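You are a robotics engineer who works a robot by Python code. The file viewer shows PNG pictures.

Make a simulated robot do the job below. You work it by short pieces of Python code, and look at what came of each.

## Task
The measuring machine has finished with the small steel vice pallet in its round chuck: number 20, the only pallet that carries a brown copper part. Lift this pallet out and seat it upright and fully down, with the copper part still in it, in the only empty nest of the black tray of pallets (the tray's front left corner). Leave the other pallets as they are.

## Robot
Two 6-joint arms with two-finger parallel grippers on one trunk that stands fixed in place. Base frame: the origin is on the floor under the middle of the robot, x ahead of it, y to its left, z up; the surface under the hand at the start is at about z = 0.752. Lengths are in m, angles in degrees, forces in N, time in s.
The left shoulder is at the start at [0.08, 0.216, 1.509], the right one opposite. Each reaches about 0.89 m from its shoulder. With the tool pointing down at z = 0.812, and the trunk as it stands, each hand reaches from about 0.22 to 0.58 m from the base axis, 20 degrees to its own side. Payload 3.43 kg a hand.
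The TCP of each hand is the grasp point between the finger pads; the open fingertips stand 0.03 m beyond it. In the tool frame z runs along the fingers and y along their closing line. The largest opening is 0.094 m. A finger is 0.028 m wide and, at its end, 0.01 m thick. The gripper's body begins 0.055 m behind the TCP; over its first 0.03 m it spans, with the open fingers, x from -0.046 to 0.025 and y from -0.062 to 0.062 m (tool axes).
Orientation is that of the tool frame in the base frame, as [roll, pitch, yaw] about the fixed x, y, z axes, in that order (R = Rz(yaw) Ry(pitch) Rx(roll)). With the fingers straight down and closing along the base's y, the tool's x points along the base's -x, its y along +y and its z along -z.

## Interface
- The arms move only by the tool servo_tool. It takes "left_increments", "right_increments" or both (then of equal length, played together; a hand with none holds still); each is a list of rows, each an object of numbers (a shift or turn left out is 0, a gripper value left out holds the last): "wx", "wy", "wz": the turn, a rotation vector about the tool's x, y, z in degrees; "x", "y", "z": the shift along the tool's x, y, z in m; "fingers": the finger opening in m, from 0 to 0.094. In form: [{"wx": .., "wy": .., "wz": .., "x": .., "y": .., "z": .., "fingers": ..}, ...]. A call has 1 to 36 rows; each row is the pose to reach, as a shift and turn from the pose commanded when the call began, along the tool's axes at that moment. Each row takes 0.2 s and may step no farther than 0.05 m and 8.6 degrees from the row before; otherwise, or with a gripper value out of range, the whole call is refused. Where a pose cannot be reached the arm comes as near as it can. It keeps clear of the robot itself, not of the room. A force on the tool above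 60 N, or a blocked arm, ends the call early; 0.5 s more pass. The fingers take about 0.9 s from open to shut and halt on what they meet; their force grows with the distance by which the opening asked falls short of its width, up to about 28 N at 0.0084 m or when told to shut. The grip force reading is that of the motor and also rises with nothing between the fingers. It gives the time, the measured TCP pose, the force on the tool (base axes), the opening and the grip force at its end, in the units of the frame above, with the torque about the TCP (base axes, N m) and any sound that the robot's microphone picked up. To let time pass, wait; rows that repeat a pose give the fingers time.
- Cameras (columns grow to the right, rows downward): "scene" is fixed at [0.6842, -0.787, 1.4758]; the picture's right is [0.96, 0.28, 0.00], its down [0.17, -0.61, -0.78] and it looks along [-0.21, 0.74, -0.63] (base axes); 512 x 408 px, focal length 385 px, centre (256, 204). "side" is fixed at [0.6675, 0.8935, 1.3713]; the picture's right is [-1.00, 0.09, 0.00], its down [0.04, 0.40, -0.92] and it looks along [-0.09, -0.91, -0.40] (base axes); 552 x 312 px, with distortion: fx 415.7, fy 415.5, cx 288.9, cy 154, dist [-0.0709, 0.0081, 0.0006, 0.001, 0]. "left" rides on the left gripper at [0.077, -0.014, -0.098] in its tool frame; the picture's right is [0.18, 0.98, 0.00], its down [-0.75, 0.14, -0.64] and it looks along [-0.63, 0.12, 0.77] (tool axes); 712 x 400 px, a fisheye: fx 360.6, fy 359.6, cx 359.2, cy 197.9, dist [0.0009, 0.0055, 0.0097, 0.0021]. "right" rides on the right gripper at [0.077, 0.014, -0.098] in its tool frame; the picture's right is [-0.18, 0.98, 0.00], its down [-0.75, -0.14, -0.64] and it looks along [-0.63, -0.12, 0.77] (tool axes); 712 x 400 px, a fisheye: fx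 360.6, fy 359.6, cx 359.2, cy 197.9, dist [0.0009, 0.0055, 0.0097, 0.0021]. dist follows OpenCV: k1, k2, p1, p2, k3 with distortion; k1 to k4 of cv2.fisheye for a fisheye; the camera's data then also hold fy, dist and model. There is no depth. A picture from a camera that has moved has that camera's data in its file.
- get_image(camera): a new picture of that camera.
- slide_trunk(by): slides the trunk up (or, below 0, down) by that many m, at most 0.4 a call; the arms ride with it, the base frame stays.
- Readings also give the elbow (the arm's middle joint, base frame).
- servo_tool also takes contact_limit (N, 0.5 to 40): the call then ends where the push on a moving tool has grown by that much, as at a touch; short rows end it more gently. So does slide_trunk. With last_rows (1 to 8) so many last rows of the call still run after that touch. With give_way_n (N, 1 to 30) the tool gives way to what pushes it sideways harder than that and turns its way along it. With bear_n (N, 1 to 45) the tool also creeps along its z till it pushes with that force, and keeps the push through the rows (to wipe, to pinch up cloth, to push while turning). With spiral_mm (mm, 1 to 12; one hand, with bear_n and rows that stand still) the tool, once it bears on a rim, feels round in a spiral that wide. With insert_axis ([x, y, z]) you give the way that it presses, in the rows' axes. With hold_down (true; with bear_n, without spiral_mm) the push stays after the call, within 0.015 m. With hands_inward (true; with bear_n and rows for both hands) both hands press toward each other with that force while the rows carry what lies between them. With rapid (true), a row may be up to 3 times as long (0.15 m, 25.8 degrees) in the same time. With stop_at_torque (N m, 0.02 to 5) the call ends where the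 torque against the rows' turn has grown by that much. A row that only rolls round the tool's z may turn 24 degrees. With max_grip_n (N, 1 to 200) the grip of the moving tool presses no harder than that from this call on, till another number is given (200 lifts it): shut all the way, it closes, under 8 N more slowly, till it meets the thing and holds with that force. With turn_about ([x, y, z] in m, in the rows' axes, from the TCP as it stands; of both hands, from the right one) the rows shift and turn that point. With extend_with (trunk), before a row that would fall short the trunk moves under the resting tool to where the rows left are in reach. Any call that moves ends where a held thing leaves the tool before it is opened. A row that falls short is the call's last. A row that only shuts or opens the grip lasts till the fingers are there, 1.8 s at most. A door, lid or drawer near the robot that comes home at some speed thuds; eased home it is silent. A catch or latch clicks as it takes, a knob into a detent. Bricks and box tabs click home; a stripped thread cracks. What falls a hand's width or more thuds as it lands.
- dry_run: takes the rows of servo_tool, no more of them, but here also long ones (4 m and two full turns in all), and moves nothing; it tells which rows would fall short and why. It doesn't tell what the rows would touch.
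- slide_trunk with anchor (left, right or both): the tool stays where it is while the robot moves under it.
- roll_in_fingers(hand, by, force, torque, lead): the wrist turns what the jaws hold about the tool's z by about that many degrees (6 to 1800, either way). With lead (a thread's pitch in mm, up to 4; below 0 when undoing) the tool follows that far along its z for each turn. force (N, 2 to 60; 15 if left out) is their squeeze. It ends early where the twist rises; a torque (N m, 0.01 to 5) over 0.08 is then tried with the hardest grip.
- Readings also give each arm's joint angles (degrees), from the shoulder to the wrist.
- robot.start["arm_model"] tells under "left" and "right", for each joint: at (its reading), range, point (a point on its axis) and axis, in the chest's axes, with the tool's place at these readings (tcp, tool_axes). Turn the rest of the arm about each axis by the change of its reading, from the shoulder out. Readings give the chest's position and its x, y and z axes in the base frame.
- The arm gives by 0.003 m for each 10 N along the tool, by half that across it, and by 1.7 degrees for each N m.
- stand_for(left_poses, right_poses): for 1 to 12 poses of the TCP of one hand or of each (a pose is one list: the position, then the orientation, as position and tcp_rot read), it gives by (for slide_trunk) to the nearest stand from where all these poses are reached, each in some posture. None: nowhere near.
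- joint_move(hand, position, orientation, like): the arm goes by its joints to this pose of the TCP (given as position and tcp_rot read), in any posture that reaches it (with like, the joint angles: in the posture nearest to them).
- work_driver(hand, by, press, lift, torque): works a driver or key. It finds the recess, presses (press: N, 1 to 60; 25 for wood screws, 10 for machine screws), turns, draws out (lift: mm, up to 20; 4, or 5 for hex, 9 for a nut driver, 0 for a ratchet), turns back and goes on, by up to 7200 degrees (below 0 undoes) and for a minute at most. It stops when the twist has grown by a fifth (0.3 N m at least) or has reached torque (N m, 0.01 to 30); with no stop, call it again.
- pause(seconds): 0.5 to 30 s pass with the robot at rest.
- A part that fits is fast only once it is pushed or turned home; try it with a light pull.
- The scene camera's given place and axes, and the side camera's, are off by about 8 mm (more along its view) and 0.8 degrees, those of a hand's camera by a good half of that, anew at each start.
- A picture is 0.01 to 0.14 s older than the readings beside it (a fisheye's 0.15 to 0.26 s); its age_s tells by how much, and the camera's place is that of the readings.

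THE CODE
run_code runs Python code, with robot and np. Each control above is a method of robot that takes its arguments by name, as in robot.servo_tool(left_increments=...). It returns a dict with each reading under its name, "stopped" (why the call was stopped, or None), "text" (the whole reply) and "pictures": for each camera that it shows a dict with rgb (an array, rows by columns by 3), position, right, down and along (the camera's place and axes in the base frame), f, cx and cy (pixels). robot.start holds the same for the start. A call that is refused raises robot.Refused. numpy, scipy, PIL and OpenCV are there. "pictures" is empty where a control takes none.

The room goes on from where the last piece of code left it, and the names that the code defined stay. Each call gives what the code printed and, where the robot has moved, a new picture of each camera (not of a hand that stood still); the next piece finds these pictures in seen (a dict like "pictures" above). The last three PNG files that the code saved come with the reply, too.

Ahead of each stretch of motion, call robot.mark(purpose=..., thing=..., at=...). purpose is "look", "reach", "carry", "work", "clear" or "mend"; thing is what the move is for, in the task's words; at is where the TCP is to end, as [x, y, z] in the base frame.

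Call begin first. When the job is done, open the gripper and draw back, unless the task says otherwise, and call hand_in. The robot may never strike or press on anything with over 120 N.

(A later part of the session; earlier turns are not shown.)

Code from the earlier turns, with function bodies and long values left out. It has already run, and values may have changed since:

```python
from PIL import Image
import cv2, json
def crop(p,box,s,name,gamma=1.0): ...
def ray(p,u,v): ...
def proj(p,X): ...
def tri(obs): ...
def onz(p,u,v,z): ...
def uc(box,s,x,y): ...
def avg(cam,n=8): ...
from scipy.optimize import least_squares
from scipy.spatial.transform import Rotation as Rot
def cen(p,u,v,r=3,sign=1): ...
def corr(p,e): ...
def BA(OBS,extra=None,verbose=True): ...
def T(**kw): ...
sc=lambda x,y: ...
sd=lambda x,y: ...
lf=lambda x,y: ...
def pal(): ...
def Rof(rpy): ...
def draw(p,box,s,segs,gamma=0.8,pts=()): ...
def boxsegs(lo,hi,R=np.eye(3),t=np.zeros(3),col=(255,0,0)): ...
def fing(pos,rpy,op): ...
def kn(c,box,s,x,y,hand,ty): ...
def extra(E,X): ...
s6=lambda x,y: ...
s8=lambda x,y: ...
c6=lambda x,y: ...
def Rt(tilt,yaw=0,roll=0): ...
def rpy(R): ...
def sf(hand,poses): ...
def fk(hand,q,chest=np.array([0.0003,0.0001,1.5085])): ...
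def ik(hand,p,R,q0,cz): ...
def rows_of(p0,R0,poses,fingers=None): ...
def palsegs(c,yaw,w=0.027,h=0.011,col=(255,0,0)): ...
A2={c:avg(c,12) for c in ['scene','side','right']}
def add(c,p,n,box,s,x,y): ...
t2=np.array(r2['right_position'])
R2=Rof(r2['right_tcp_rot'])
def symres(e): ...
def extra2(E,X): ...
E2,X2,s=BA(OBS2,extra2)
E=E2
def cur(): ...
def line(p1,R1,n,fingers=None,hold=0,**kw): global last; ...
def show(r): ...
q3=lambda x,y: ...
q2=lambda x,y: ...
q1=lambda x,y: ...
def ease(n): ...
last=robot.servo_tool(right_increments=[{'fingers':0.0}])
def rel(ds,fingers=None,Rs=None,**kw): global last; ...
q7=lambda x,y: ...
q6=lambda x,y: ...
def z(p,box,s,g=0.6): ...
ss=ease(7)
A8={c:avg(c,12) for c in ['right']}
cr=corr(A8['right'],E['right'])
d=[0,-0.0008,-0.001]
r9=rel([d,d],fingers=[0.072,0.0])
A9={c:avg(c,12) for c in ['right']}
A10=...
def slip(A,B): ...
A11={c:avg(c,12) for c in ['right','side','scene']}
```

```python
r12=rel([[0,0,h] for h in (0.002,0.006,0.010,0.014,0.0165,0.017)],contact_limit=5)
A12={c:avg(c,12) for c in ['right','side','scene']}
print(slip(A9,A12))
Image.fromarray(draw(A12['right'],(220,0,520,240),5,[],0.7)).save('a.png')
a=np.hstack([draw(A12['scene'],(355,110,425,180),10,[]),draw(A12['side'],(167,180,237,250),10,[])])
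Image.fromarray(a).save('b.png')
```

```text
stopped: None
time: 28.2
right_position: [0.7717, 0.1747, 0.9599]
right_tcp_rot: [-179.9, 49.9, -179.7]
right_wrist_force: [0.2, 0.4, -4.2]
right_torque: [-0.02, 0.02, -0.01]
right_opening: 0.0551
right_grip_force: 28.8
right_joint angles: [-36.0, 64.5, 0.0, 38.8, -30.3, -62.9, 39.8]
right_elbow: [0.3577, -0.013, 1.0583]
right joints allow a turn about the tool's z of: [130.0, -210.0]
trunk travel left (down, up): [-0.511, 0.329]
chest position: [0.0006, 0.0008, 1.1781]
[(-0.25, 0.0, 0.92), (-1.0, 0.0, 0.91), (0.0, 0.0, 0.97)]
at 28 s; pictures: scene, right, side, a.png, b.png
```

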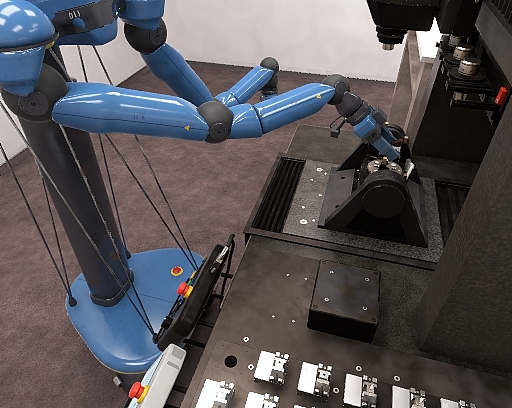

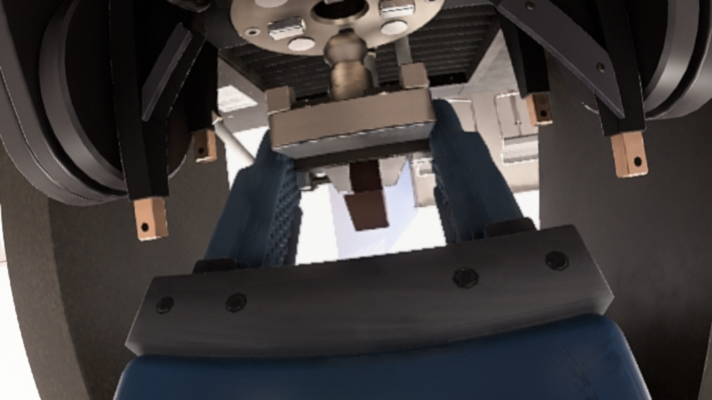

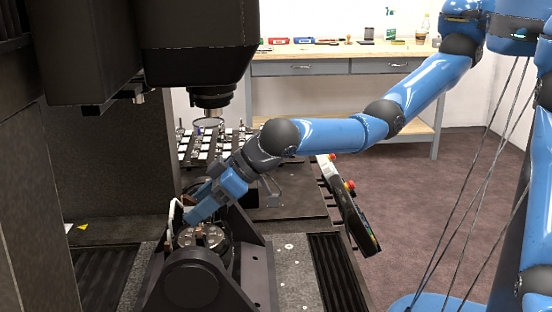

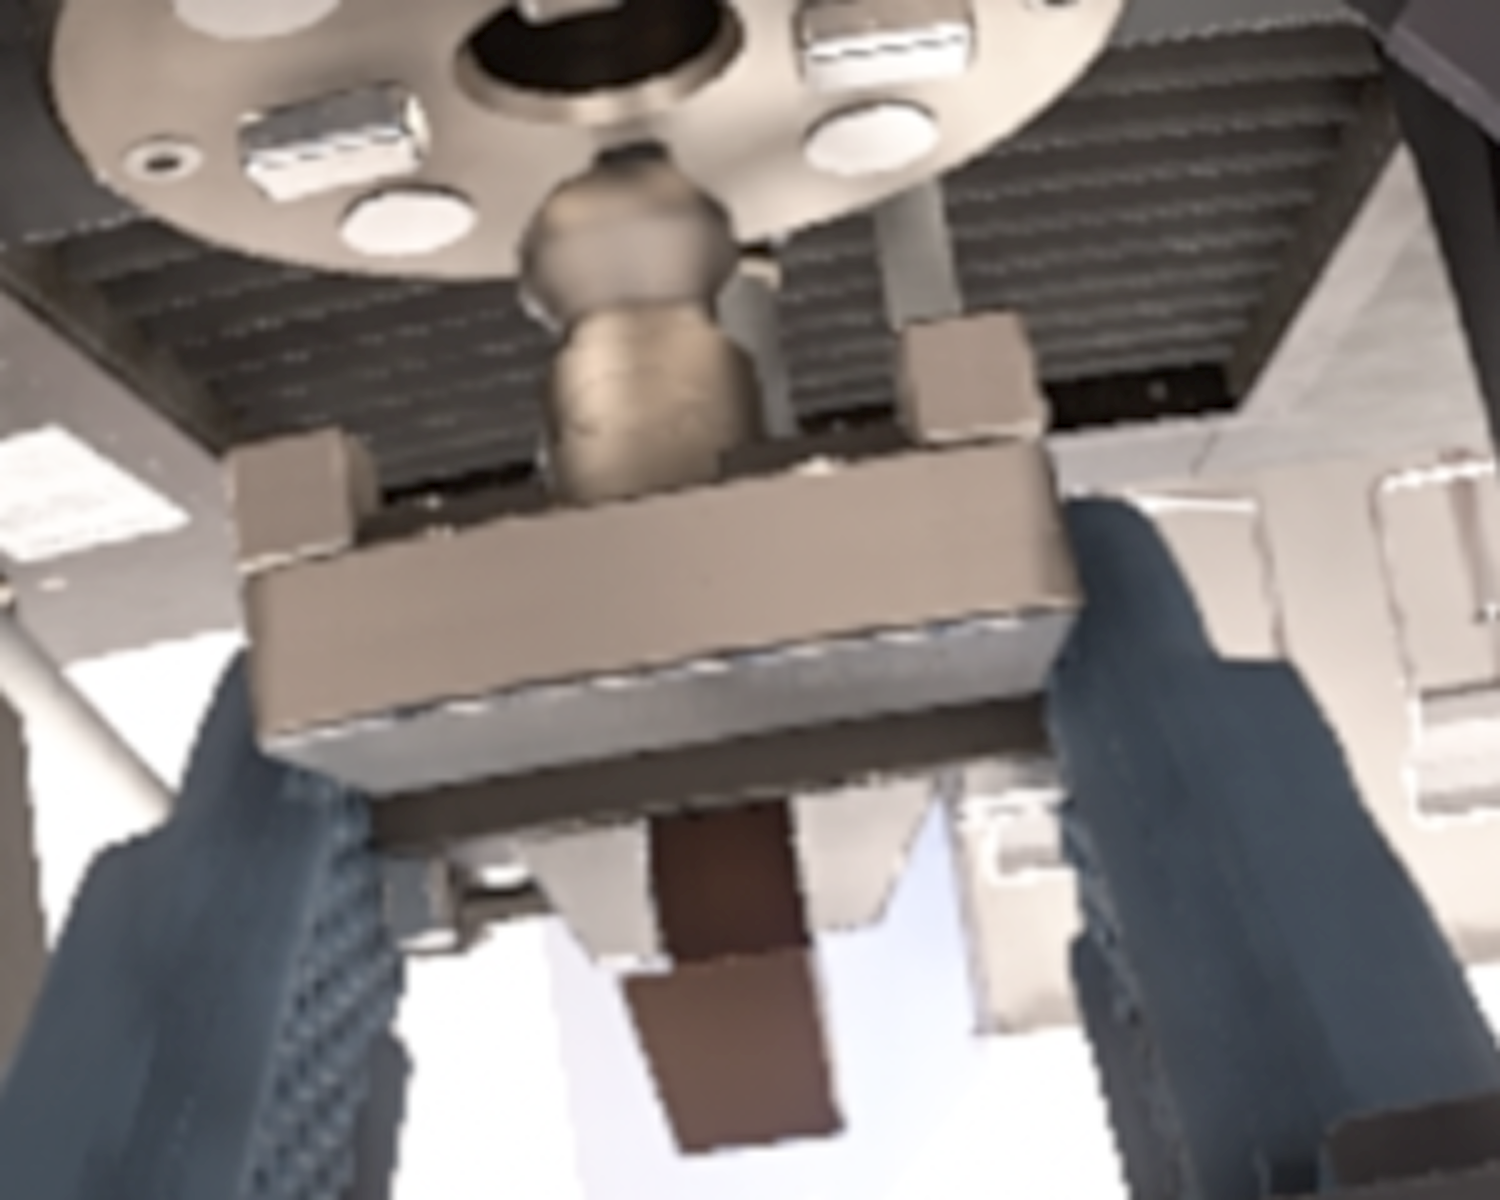

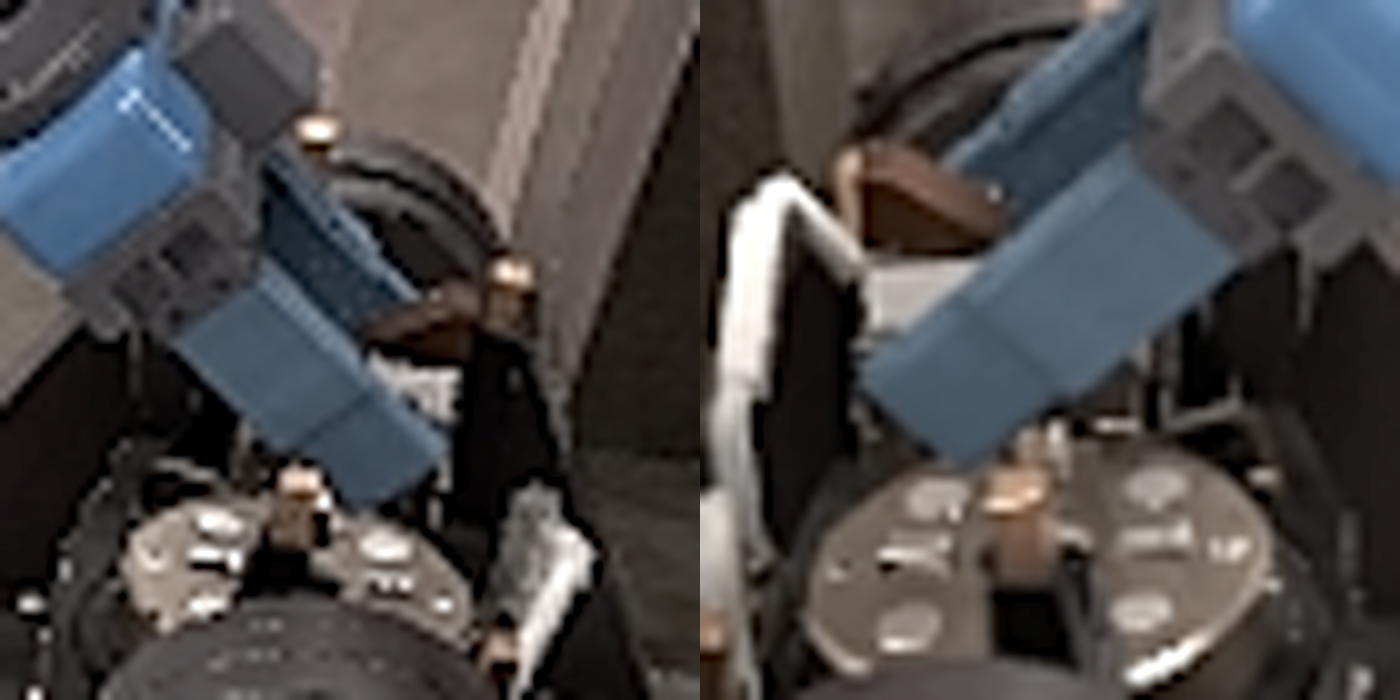

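```python
from scipy.interpolate import BSpline
RC=Rt(50.05,0.2)
p0=np.array([0.7721,0.1738,0.9603])
END=np.array([0.5208,-0.427,0.859])
cp=np.array([p0,p0+[-0.005,0,0.012],[0.70,0.172,0.975],[0.635,0.15,0.97],[0.61,0.0,0.955],[0.58,-0.2,0.925],[0.535,-0.37,0.895],[0.5208,-0.427,0.885],END])
k=3;n=len(cp);kn_=np.r_[[0]*k,np.linspace(0,1,n-k+1),[1]*k]
sp=BSpline(kn_,cp,k)(np.linspace(0,1,2000));L=np.r_[0,np.cumsum(np.linalg.norm(np.diff(sp,axis=0),axis=1))]
N=30;tt=(np.arange(N)+.5)/N
v=np.minimum(1,np.minimum(tt/0.3,(1-tt)/0.35));v=v*v*(3-2*v);ss=np.cumsum(v)/v.sum()
path=np.array([np.interp(ss*L[-1],L,sp[:,i]) for i in range(3)]).T
Rs=[Rt(50.05,0.2*(1-s)) for s in ss]
print(L[-1],np.linalg.norm(np.diff(path,axis=0),axis=1).max())
print(robot.dry_run(right_increments=rows_of(p0,RC,list(zip(path,Rs))))['text'])
q=last['right_joint angles']
for p,R in zip(path,Rs):
    q,e=ik('right',p,R,q,1.178);print(p.round(3),q.round(0),round(e,1),fk('right',q,np.array([0,0,1.178]))[2][3].round(2))
```

```text
0.7408226203505138 0.03658369279563897
every row is in reach
[0.772 0.174 0.961] [-36.  65.   0.  38. -30. -63.  40.] 0.0 [ 0.36 -0.01  1.06]
[0.77  0.174 0.963] [-36.  64.   0.  39. -30. -63.  40.] 0.0 [ 0.36 -0.01  1.05]
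[0.765 0.174 0.967] [-36.  63.   0.  43. -30. -65.  39.] 0.0 [ 0.35 -0.01  1.05]
[0.753 0.173 0.97 ] [-37.  61.   0.  49. -30. -68.  37.] 0.0 [ 0.35 -0.02  1.03]
[0.735 0.172 0.973] [-38.  57.   0.  56. -29. -72.  36.] 0.0 [ 0.34 -0.02  1.01]
[0.711 0.169 0.974] [-39.  53.   0.  65. -30. -77.  35.] 0.0 [ 0.32 -0.02  0.99]
[0.682 0.163 0.973] [-40.  49.   0.  74. -30. -81.  33.] 0.0 [ 0.31 -0.02  0.97]
[0.654 0.146 0.97 ] [-41.  43.   0.  84. -30. -86.  31.] 0.0 [ 0.29 -0.04  0.94]
[0.636 0.115 0.967] [-40.  38.   0.  93. -29. -89.  29.] 0.0 [ 0.28 -0.05  0.92]
[0.625 0.08  0.963] [-37.  34.   0. 100. -28. -91.  26.] 0.0 [ 0.27 -0.07  0.9 ]
[0.618 0.044 0.959] [-34.  31.   0. 106. -25. -92.  23.] 0.0 [ 0.26 -0.09  0.88]
[0.612 0.009 0.955] [-31.  27.   0. 111. -23. -93.  20.] 0.0 [ 0.25 -0.11  0.87]
[ 0.606 -0.027  0.95 ] [-27.  24.   0. 116. -20. -93.  17.] 0.0 [ 0.24 -0.13  0.86]
[ 0.601 -0.063  0.945] [-23.  21.   0. 120. -17. -93.  14.] 0.0 [ 0.23 -0.15  0.85]
[ 0.595 -0.099  0.94 ] [-18.  18.   0. 123. -14. -93.  11.] 0.0 [ 0.22 -0.17  0.85]
[ 0.589 -0.135  0.935] [-13.  16.   0. 126. -10. -92.   8.] 0.0 [ 0.21 -0.19  0.84]
[ 0.582 -0.17   0.929] [ -7.  14.   0. 128.  -6. -92.   5.] 0.0 [ 0.2  -0.2   0.83]
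[ 0.575 -0.206  0.923] [ -2.  12.   0. 129.  -1. -91.   1.] 0.0 [ 0.19 -0.21  0.83]
[ 0.568 -0.241  0.917] [  4.  10.   0. 130.   3. -90.  -3.] 0.0 [ 0.18 -0.22  0.83]
[ 0.559 -0.276  0.911] [ 11.   9.   0. 130.   8. -90.  -7.] 0.0 [ 0.17 -0.23  0.83]
[ 0.551 -0.31   0.906] [ 17.   8.   0. 130.  13. -89. -11.] 0.0 [ 0.16 -0.24  0.82]
[ 0.543 -0.342  0.9  ] [ 22.   8.   0. 129.  17. -89. -15.] 0.0 [ 0.16 -0.25  0.82]
[ 0.535 -0.37   0.895] [ 27.   8.   0. 128.  21. -89. -19.] 0.0 [ 0.16 -0.26  0.82]
[ 0.529 -0.393  0.89 ] [ 31.   8.   0. 126.  23. -89. -22.] 0.0 [ 0.16 -0.26  0.83]
[ 0.525 -0.411  0.884] [ 34.   9.   0. 124.  26. -89. -24.] 0.0 [ 0.15 -0.27  0.83]
[ 0.522 -0.422  0.875] [ 36.   8.   0. 123.  27. -88. -26.] 0.0 [ 0.15 -0.27  0.82]
[ 0.521 -0.426  0.866] [ 37.   8.   0. 122.  27. -86. -27.] 0.0 [ 0.15 -0.27  0.82]
[ 0.521 -0.427  0.861] [ 37.   7.   0. 121.  27. -85. -28.] 0.0 [ 0.15 -0.27  0.82]
[ 0.521 -0.427  0.859] [ 37.   7.   0. 121.  27. -85. -28.] 0.0 [ 0.15 -0.26  0.82]
[ 0.521 -0.427  0.859] [ 37.   7.   0. 121.  27. -85. -28.] 0.0 [ 0.15 -0.26  0.82]
at 28 s; pictures: scene, side
```

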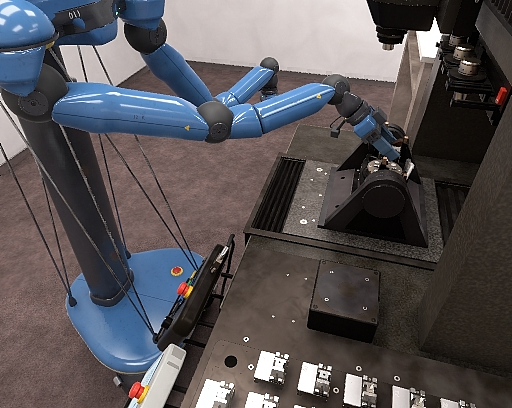

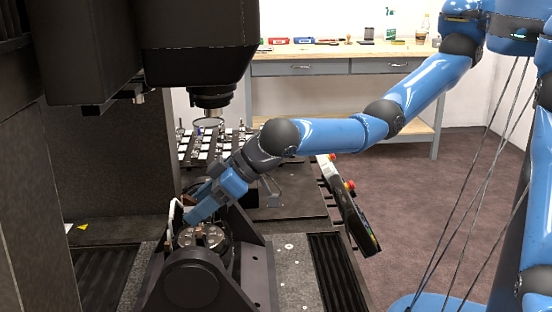

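```python
robot.mark(purpose='carry',thing='pallet 20 with the copper part, to the empty nest of the tray',at=[0.5208,-0.427,0.8196])
r13=rel(list(path-p0),Rs=Rs)
RC=Rs[-1]
A13={c:avg(c,12) for c in ['right','side','scene']}
print(slip(A9,A13))
Image.fromarray(np.vstack([draw(A['right'],(200,0,500,130),5,[],0.7) for A in (A12,A13)])).save('a.png')
a=np.hstack([draw(A13['scene'],(190,290,280,390),8,[]),draw(A13['side'],(268,115,318,165),16,[])])
Image.fromarray(a).save('b.png')
```

```text
stopped: None
time: 34.6
right_position: [0.5209, -0.4267, 0.8605]
right_tcp_rot: [-179.9, 49.9, -179.8]
right_wrist_force: [0.0, -1.0, -4.3]
right_torque: [-0.01, 0.03, 0.02]
right_opening: 0.0546
right_grip_force: 27.7
right_joint angles: [36.7, 7.2, 0.0, 121.3, 27.4, -85.4, -28.2]
right_elbow: [0.1437, -0.2664, 0.8221]
right joints allow a turn about the tool's z of: [200.0, -140.0]
trunk travel left (down, up): [-0.511, 0.329]
chest position: [0.0004, 0.001, 1.1792]
[(-6.0, -0.25, 0.8), (-0.75, -2.5, 0.75), (0.0, -1.5, 0.83)]
at 35 s; pictures: scene, right, side, a.png, b.png
```

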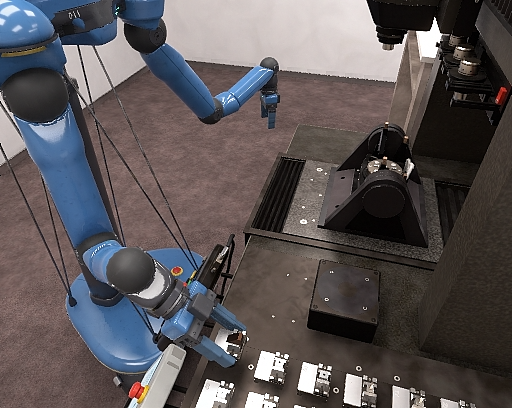

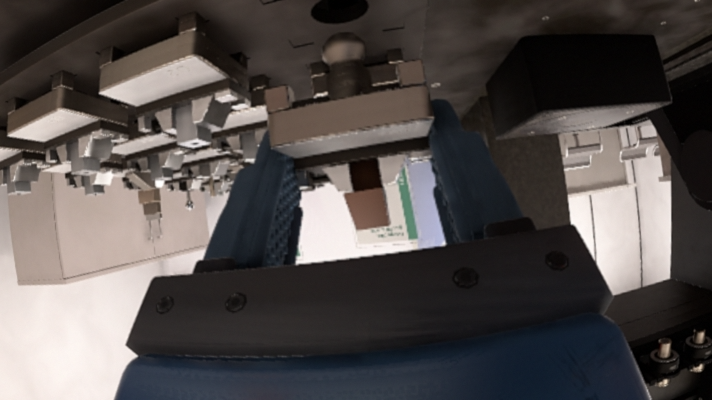

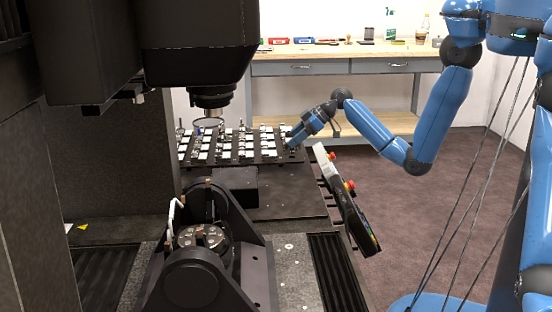

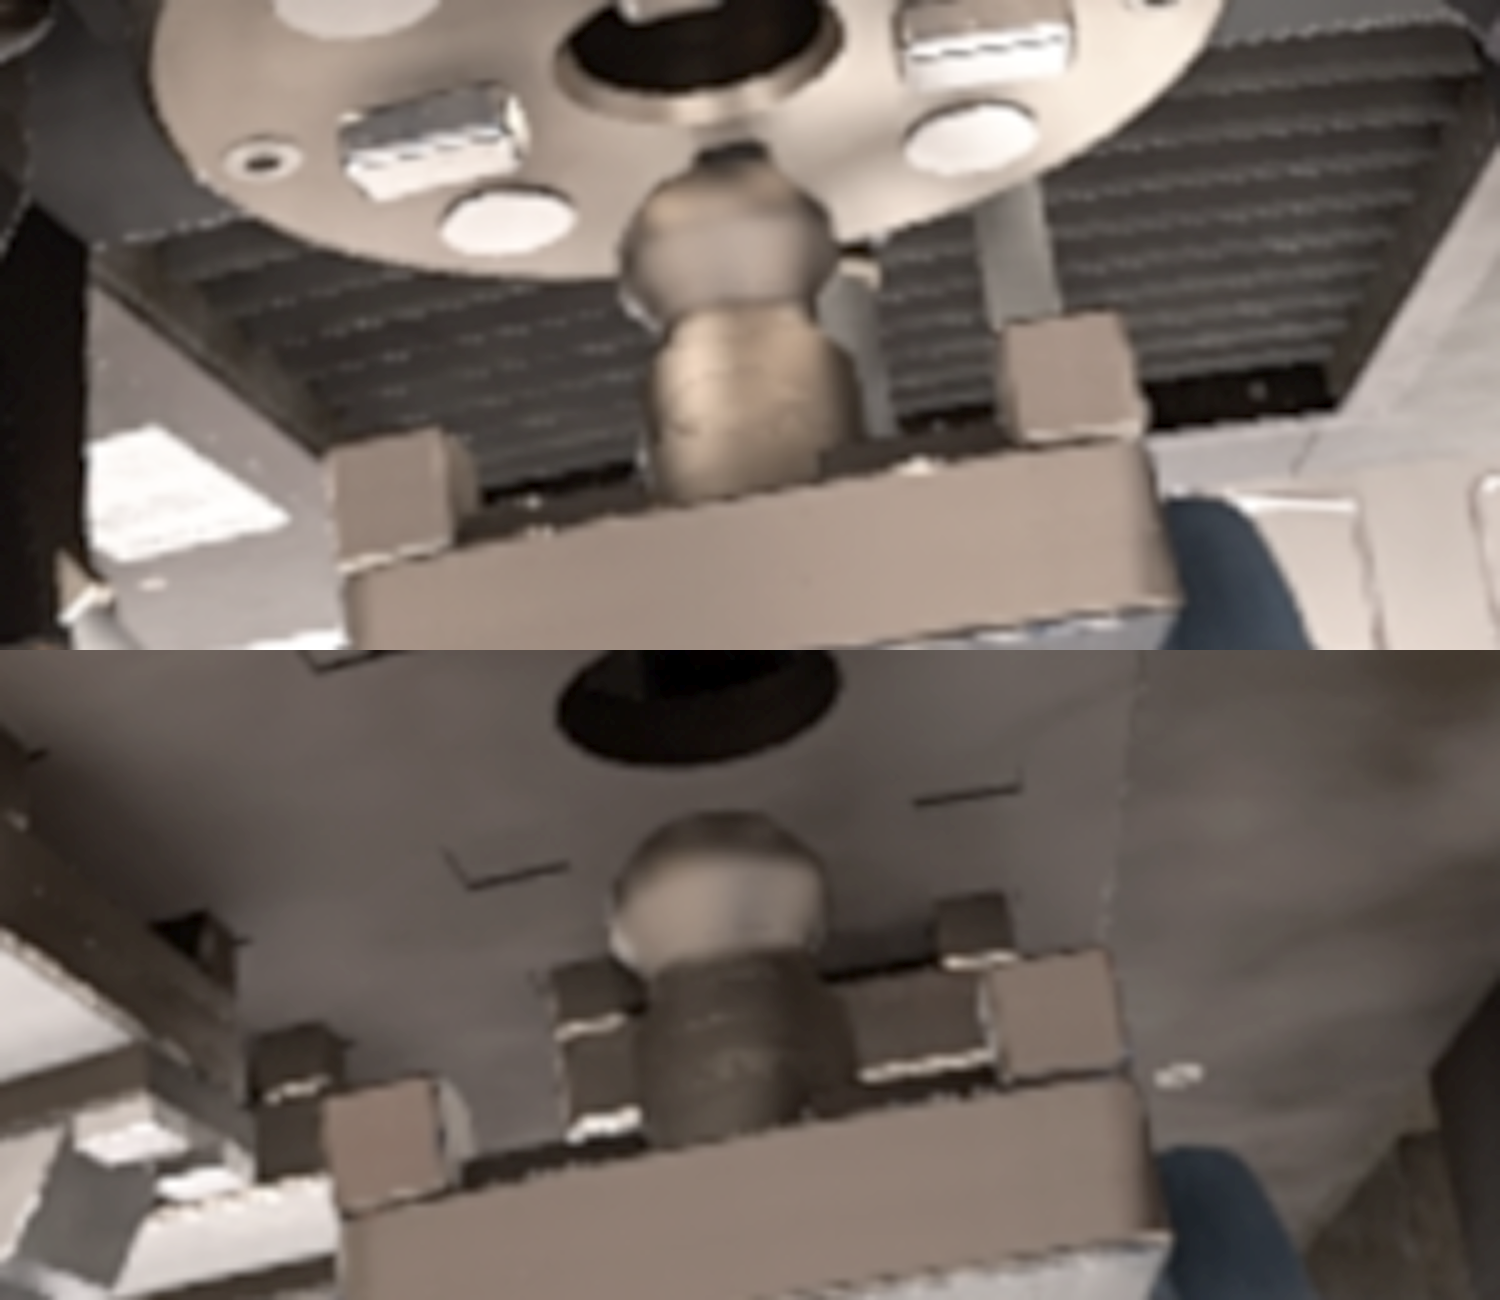

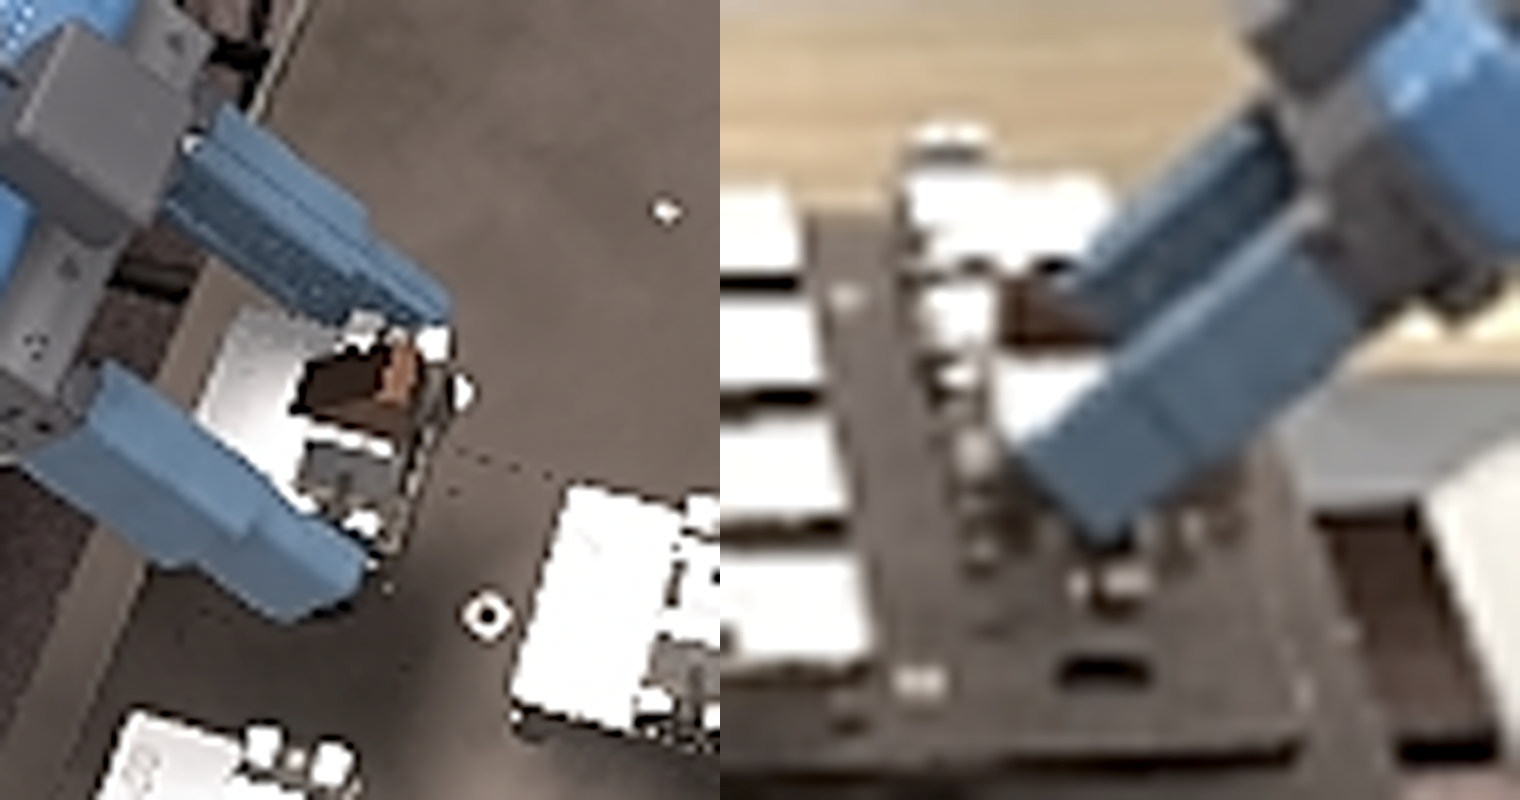

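```python
def avgf(cam,n):
    ims=[]
    for i in range(n):
        p=robot.get_image(camera=cam)['pictures'][cam]; ims.append(p['rgb'].astype(np.float32))
    q=dict(p); q['f32']=np.mean(ims,0); q['rgb']=q['f32'].round().astype(np.uint8); return q
A13={c:avgf(c,24) for c in ['right','scene','side']}
def zg(p,box,s,g=0.6,gain=1.0,step=10):
    x0,y0,x1,y1=box
    im=p.get('f32',p['rgb']).astype(np.float32)
    c=cv2.resize(im[y0:y1,x0:x1],None,fx=s,fy=s,interpolation=cv2.INTER_CUBIC)
    c=np.ascontiguousarray((255*np.clip(c*gain/255.,0,1)**g).astype(np.uint8))
    return c
Image.fromarray(zg(A13['right'],(250,0,440,110),8,0.8,2.2)).save('a.png')
Image.fromarray(zg(A13['right'],(255,50,445,200),8,0.7,1.5)).save('b.png')
Image.fromarray(zg(A12['right'],(255,50,445,200),8,0.7,1.0)).save('c.png')
```

```text
at 35 s; pictures: a.png, b.png, c.png
```

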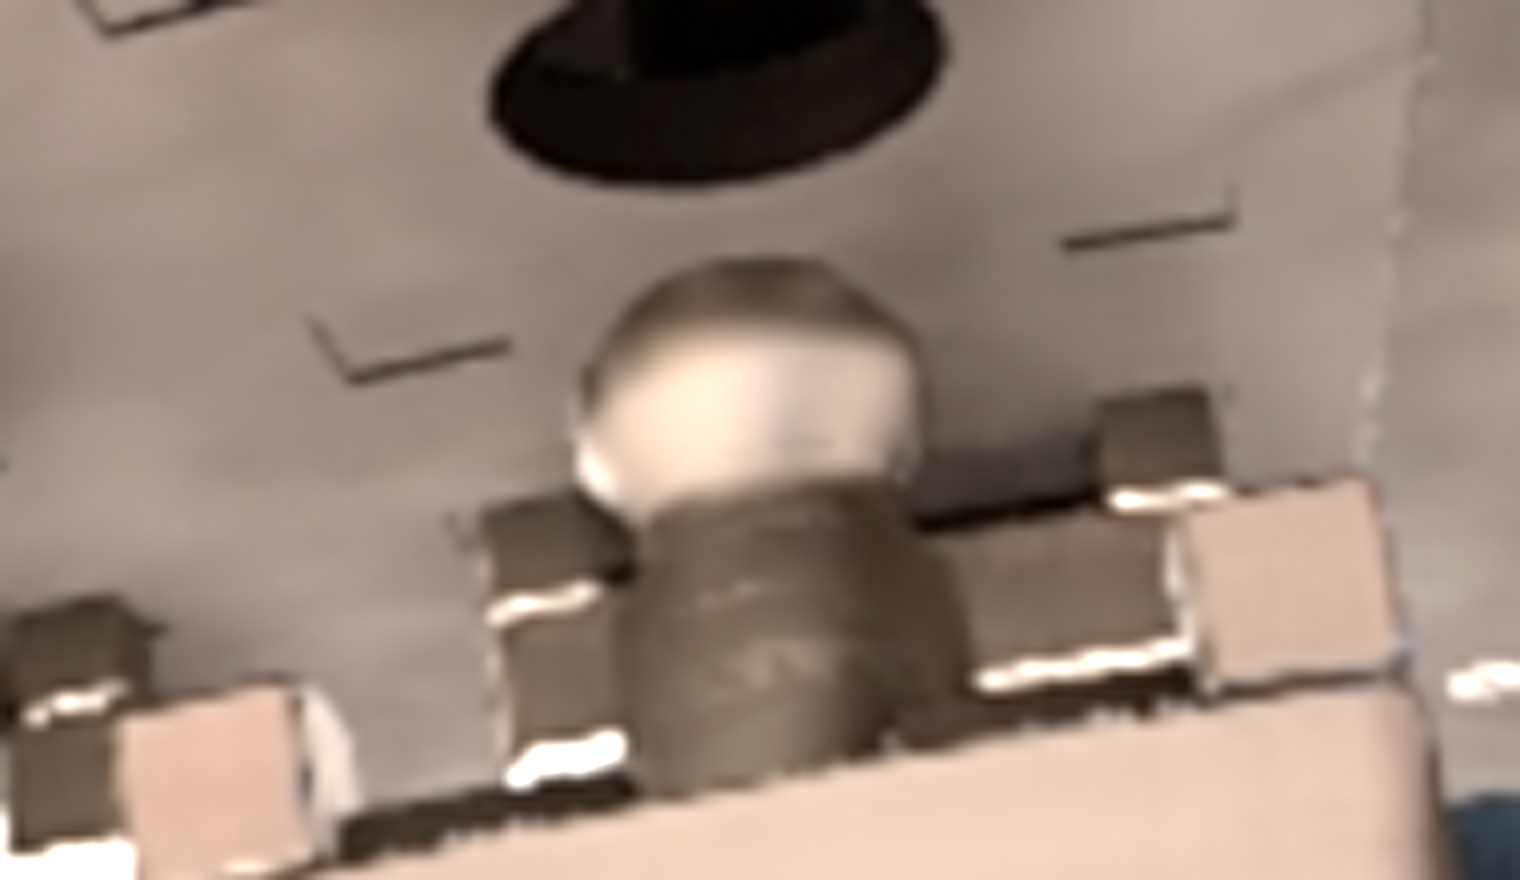

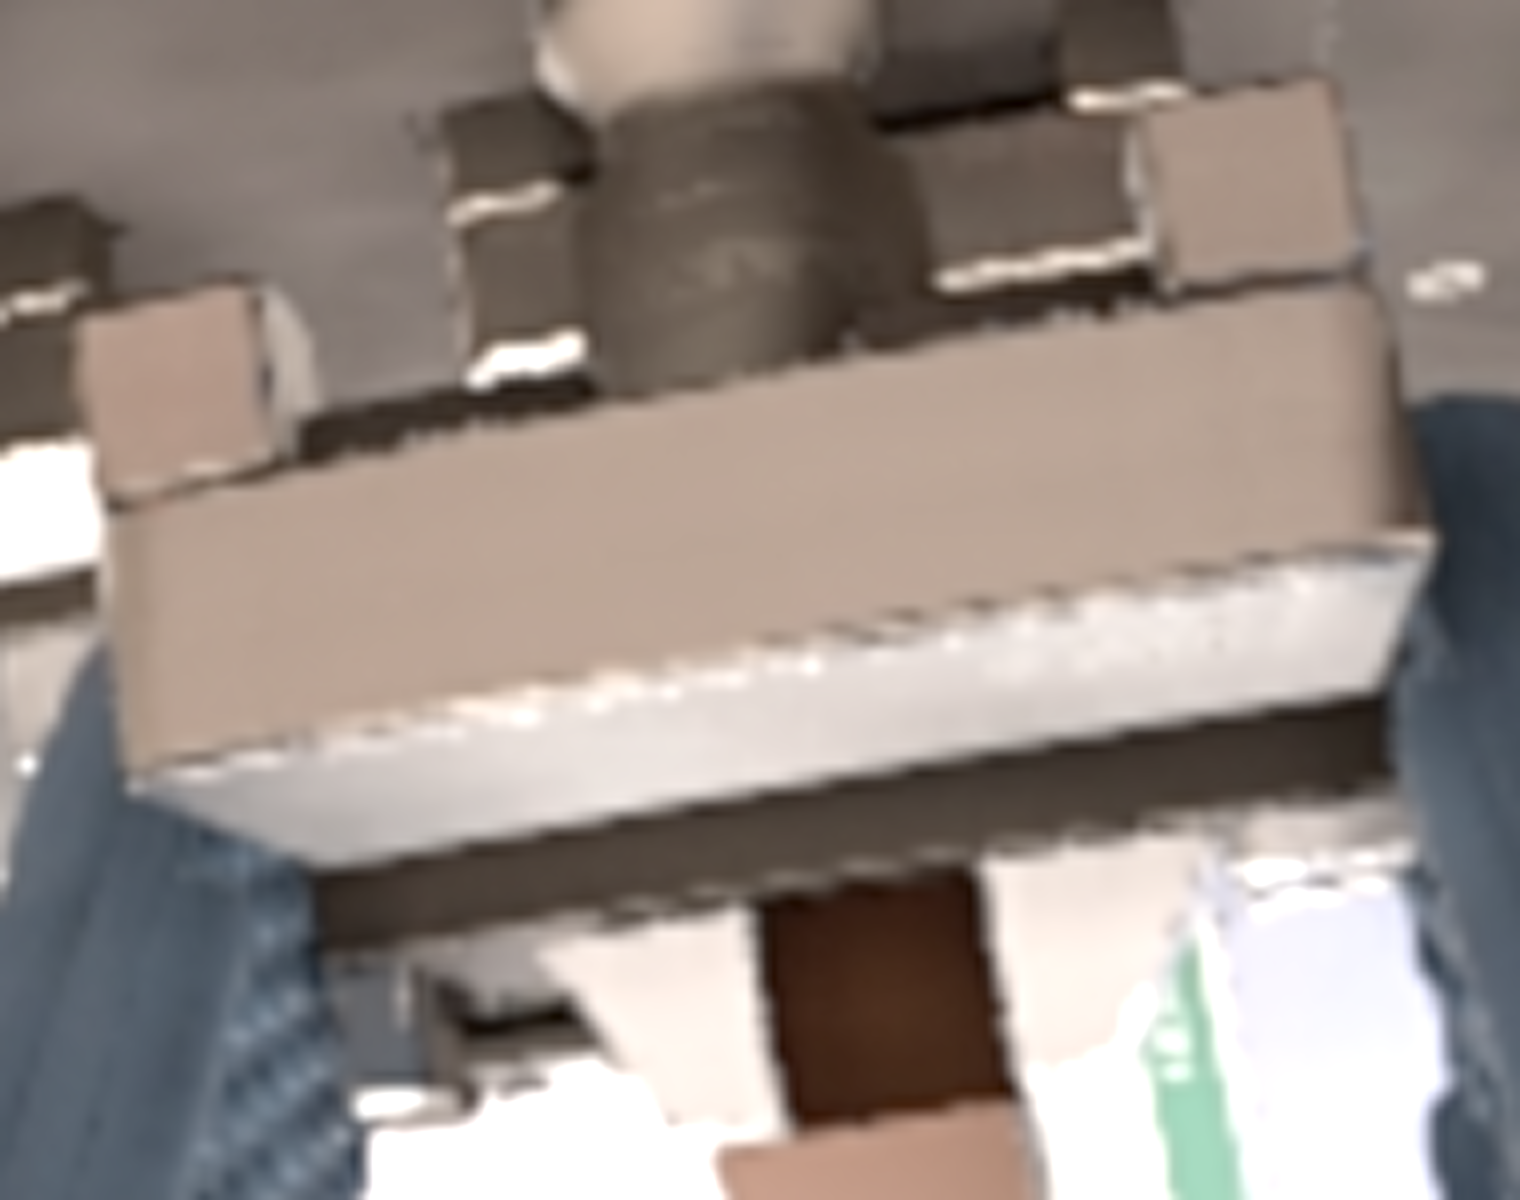

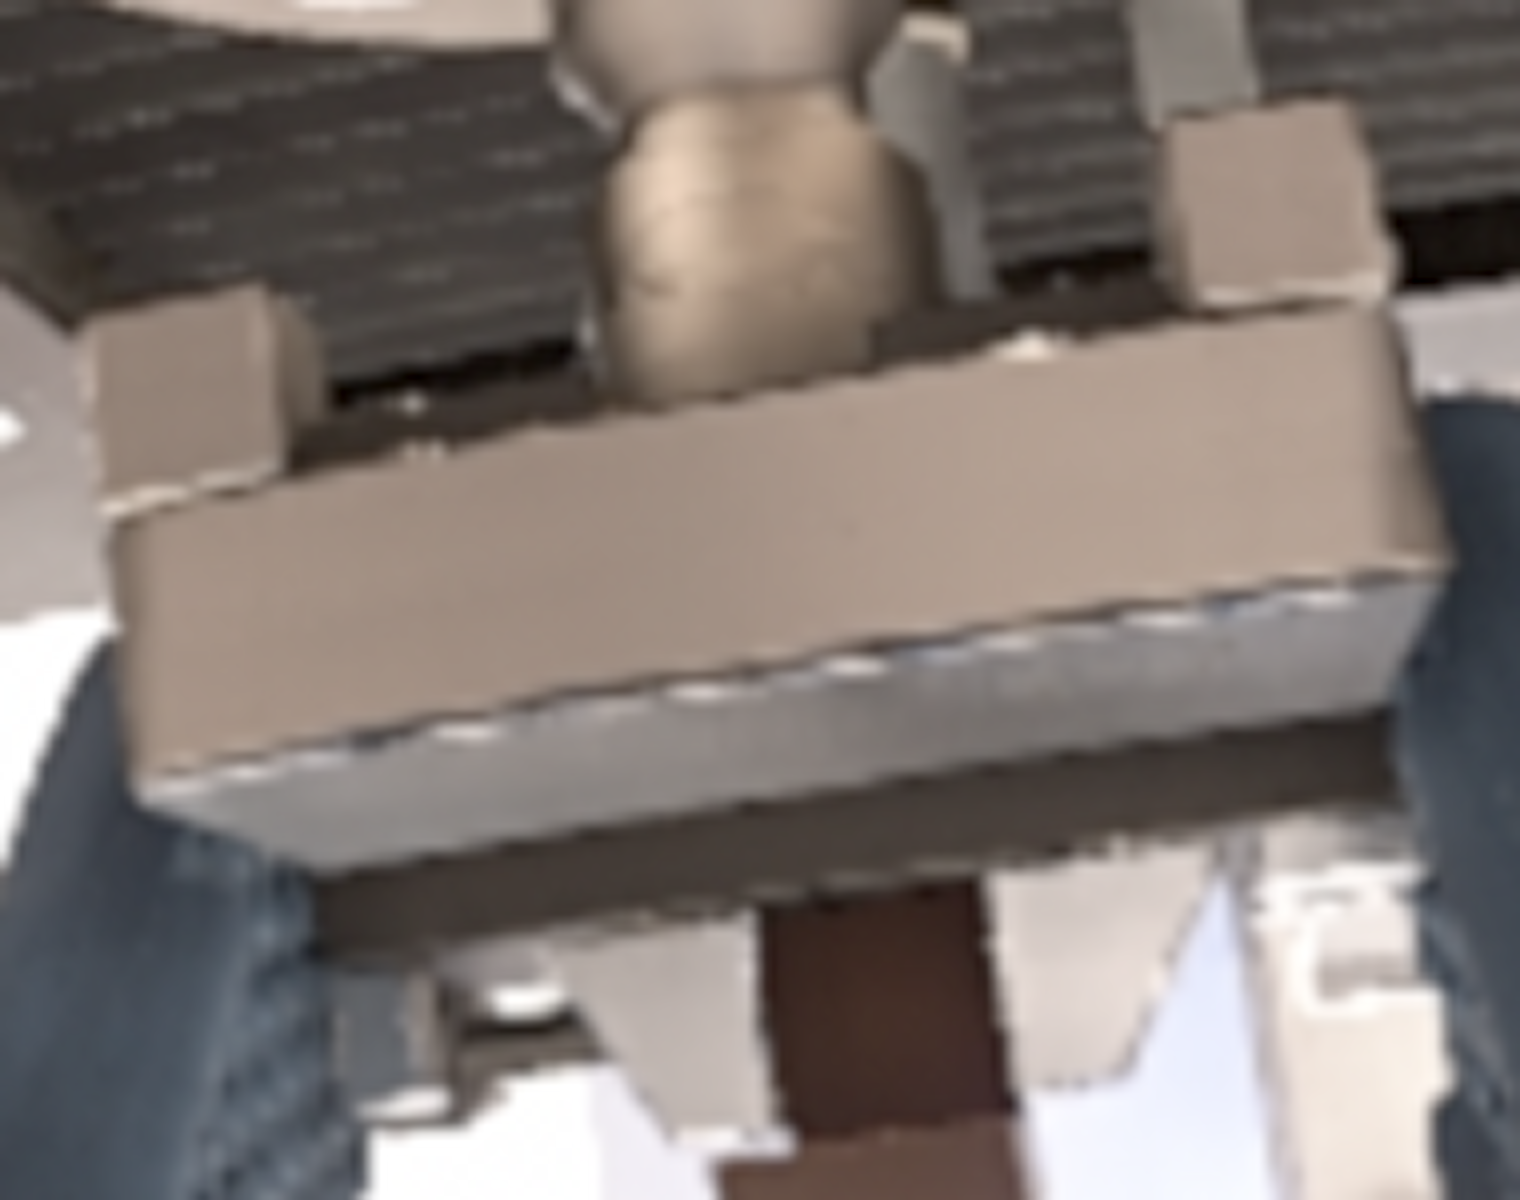

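```python
c2=corr(A2['right'],E['right'])
def camW(Rtool=Rt(50,0)):
    q=dict(A13['right']);M=Rtool@R2.T
    q['position']=M@(c2['position']-t2)
    for k in ('right','down','along'): q[k]=M@c2[k]
    return q
cw=camW()
ua=lambda x,y:np.array(uc((250,0),8,x,y)); ub=lambda x,y:np.array(uc((255,50),8,x,y))
def pose(x): return x[:3]/1000,Rot.from_rotvec(np.radians(x[3:6])).as_matrix()
def PJ(x,pts): t,R=pose(x);return proj(cw,(np.array(pts,float)/1000)@R.T+t)
# hole outline, subpixel
g=A13['right']['f32'].mean(2);G8=cv2.resize(g[0:30,300:380],None,fx=8,fy=8,interpolation=cv2.INTER_CUBIC)
th=(np.median(g[25:29,320:350])+np.median(g[12:19,325:350]))/2
cs=max(cv2.findContours((G8<th).astype(np.uint8),cv2.RETR_EXTERNAL,cv2.CHAIN_APPROX_NONE)[0],key=len)[:,0]
HO=np.array([uc((300,0),8,*c) for c in cs[cs[:,1]>8][::25]])
HR=[ray(cw,*h) for h in HO]
nest=[(ua(352,383),lambda a,b:(a,-a,0)),(ua(510,349),lambda a,b:(a,-b,0)),(ua(1063,248),lambda a,b:(a,b,0)),(ua(1235,222),lambda a,b:(a,a,0)),(ua(108,39),lambda a,b:(-b,-a,0)),(ua(306,316),lambda a,b:(b,-a,0))]
pal13=[ub(76,323),ub(250,287),ub(1145,112),ub(1333,80),ub(128,790),ub(1437,535),ub(313,874),ub(1385,694),ua(750,392)]
pal12=[ub(82,323),ub(260,285),ub(1168,122),ub(1352,98),ub(137,800),ub(1452,560),ub(316,877),ub(1390,708),np.array(uc((200,0),5,728,246))]
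def pmodel(f,fi,h,vx,kz): return [(-f,-f,-h),(-f,-fi,-h),(-f,fi,-h),(-f,f,-h),(-26,-26.8,0),(-26,26.8,0),(vx,-27,0),(vx,27,0),(0,0,-kz)]
def res(x):
    n,p13,p12=x[:6],x[6:12],x[12:18];a,b,rh,f,fi,h,vx,kz=x[18:26];r=[]
    r+=list((PJ(n,[m(a,b) for _,m in nest])-[u for u,_ in nest]).ravel()/0.4)
    t,R=pose(n)
    for o,d in HR:
        o=R.T@(o-t);d=R.T@d;P_=(o-d*o[2]/d[2])*1000;r.append((np.hypot(*P_[:2])-rh)/0.25)
    r+=list((PJ(n,[(80-f,-f,0),(80-f,f,0),(80-f,fi,0)])-[ua(482,510),ua(1207,388),ua(1097,401)]).ravel()/1.0)
    M=pmodel(f,fi,h,vx,kz)
    r+=list((PJ(p13,M)-pal13).ravel()/0.5)+list((PJ(p12,M)-pal12).ravel()/0.5)
    r+=list(n[3:6]/0.4)+list(p12[3:5]/0.4)+[p12[5]/0.7,(rh-12)/0.15]
    return np.array(r)
x0=np.r_[9,0,-77,0,0,0, 9,0,-18,0,0,0, 9,0,-18,0,0,0, 27.5,17.5,12,26,18.5,19.5,2,37]
s=least_squares(res,x0);x=s.x;sd_=np.sqrt(np.diag(np.linalg.inv(s.jac.T@s.jac)))
print('nest',x[:6].round(2),sd_[:6].round(2));print('pal13',x[6:12].round(2),sd_[6:12].round(2));print('pal12',x[12:18].round(2));print(x[18:].round(2),np.sqrt((s.fun**2).mean()))
tn,Rn=pose(x[:6]);tp,Rp=pose(x[6:12])
print('feet centre in nest frame',(Rn.T@(tp+Rp@np.array([0,0,-x[23]/1000])-tn)*1000).round(2),np.degrees(Rot.from_matrix(Rn.T@Rp).as_rotvec()).round(2))
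XF=x
cs_=corr(A13['scene'],E['scene'])
H=X2['hole'];sg=palsegs(H+[0,0,(x[8]-x[2])/1000],0,0.027,col=(0,255,0))+palsegs(H+[0.08,0,0.019],0,0.027)+palsegs(H+[0,-0.08,0.019],0,0.027)
Image.fromarray(draw(cs_,(195,315,295,405),13,sg)).save('a.png')
```

```text
nest [ 8.210e+00  6.200e-01 -7.635e+01 -3.000e-02 -4.000e-02 -3.100e-01] [1.28 0.13 0.76 0.2  0.2  0.17]
pal13 [  8.41   0.31 -16.19  -1.12  -1.9   -0.49] [0.37 0.09 0.14 0.15 0.35 0.29]
pal12 [  8.01   0.58 -15.79  -0.39  -1.03  -0.74]
[27.85 17.42 12.17 26.49 18.78 20.1   3.03 41.8 ] 0.822379173513049
feet centre in nest frame [ 0.9  -0.73 40.08] [-1.09 -1.86 -0.18]
at 35 s; pictures: a.png
```

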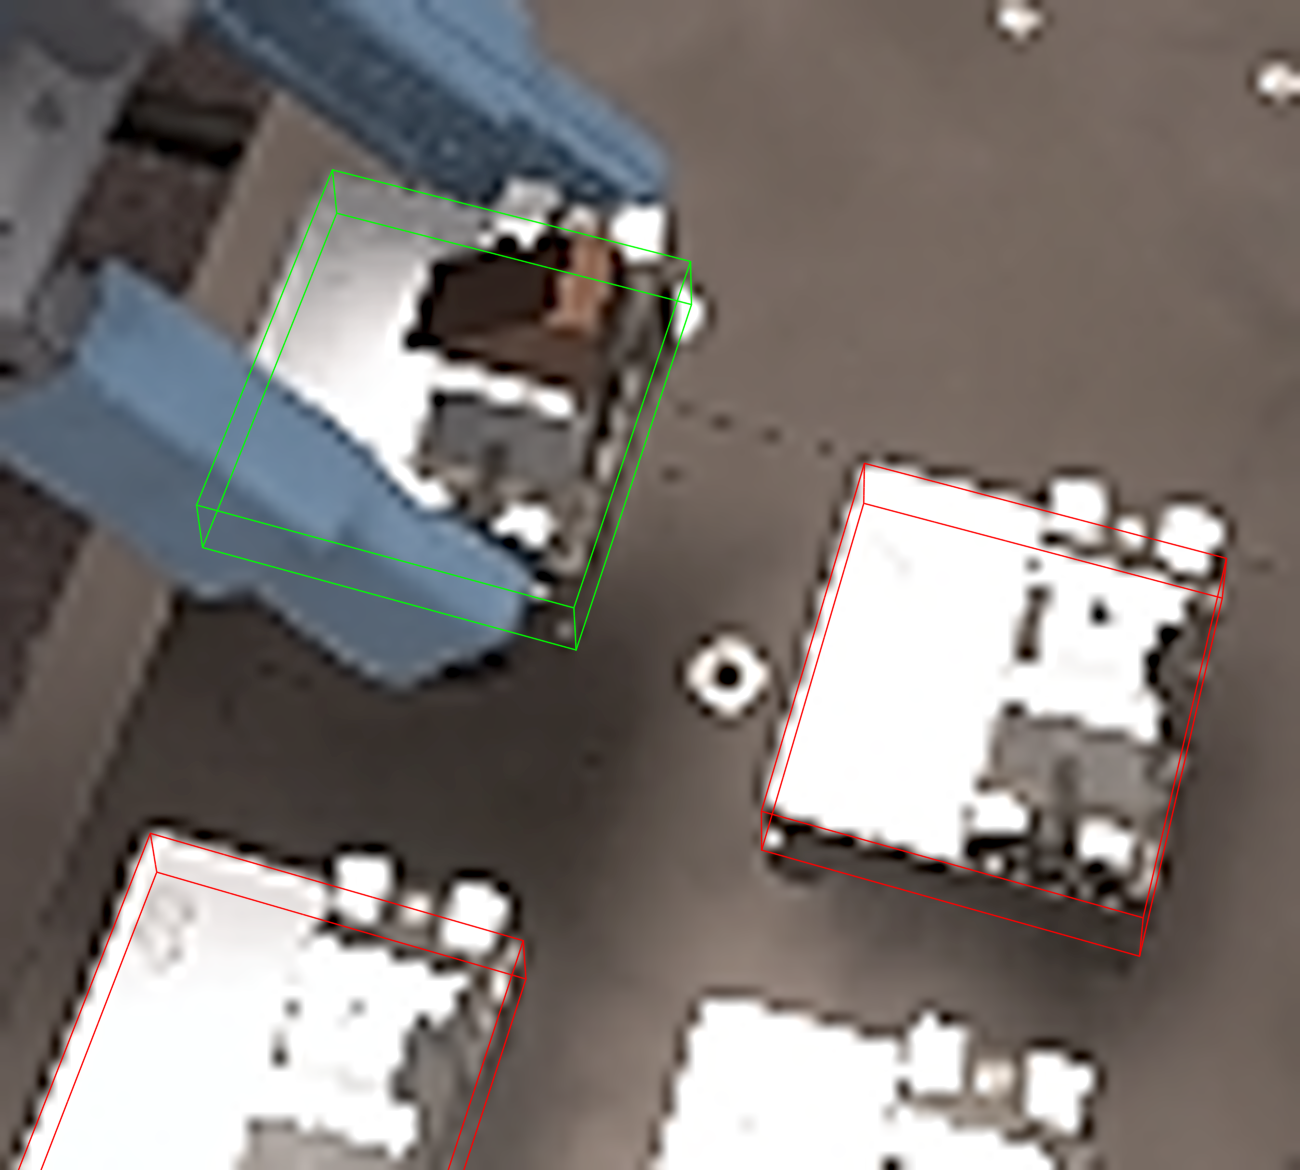

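```python
robot.mark(purpose='carry',thing='pallet 20 with the copper part, into the empty nest',at=[0.5208,-0.4268,0.8195])
w=np.radians([0.85,1.0,0.15]);piv=np.array([0.0085,0,-0.016])
hs=np.array([0.002,0.0065,0.0113,0.0161,0.0209,0.0257,0.0305,0.034,0.0357,0.036])
ds=[];Rs=[]
for h in hs:
    s=min(1,h/0.02);Q=Rot.from_rotvec(w*s).as_matrix()
    ds.append(piv-Q@piv+np.array([0,0.0003*s,-h]));Rs.append(Q@RC)
r14=rel(ds,Rs=Rs,contact_limit=4)
RC=Rs[-1]
A14={c:avgf(c,16) for c in ['right','scene']}
Image.fromarray(zg(A14['right'],(255,50,445,200),8,0.7,2.0)).save('a.png')
Image.fromarray(draw(corr(A14['scene'],E['scene']),(195,315,295,405),13,palsegs(H+[0,0,0.024],0,0.027,col=(0,255,0)))).save('b.png')
```

```text
stopped: None
time: 36.9
right_position: [0.5208, -0.4278, 0.8241]
right_tcp_rot: [178.6, 48.9, 179.2]
right_wrist_force: [0.2, 0.1, -3.8]
right_torque: [0.03, 0.04, -0.03]
right_opening: 0.0546
right_grip_force: 27.5
right_joint angles: [36.9, 5.0, 0.0, 117.1, 27.9, -81.1, -30.6]
right_elbow: [0.1356, -0.2558, 0.8213]
right joints allow a turn about the tool's z of: [200.0, -140.0]
trunk travel left (down, up): [-0.511, 0.329]
chest position: [0.0004, 0.001, 1.1792]
at 37 s; pictures: scene, right, side, a.png, b.png
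```

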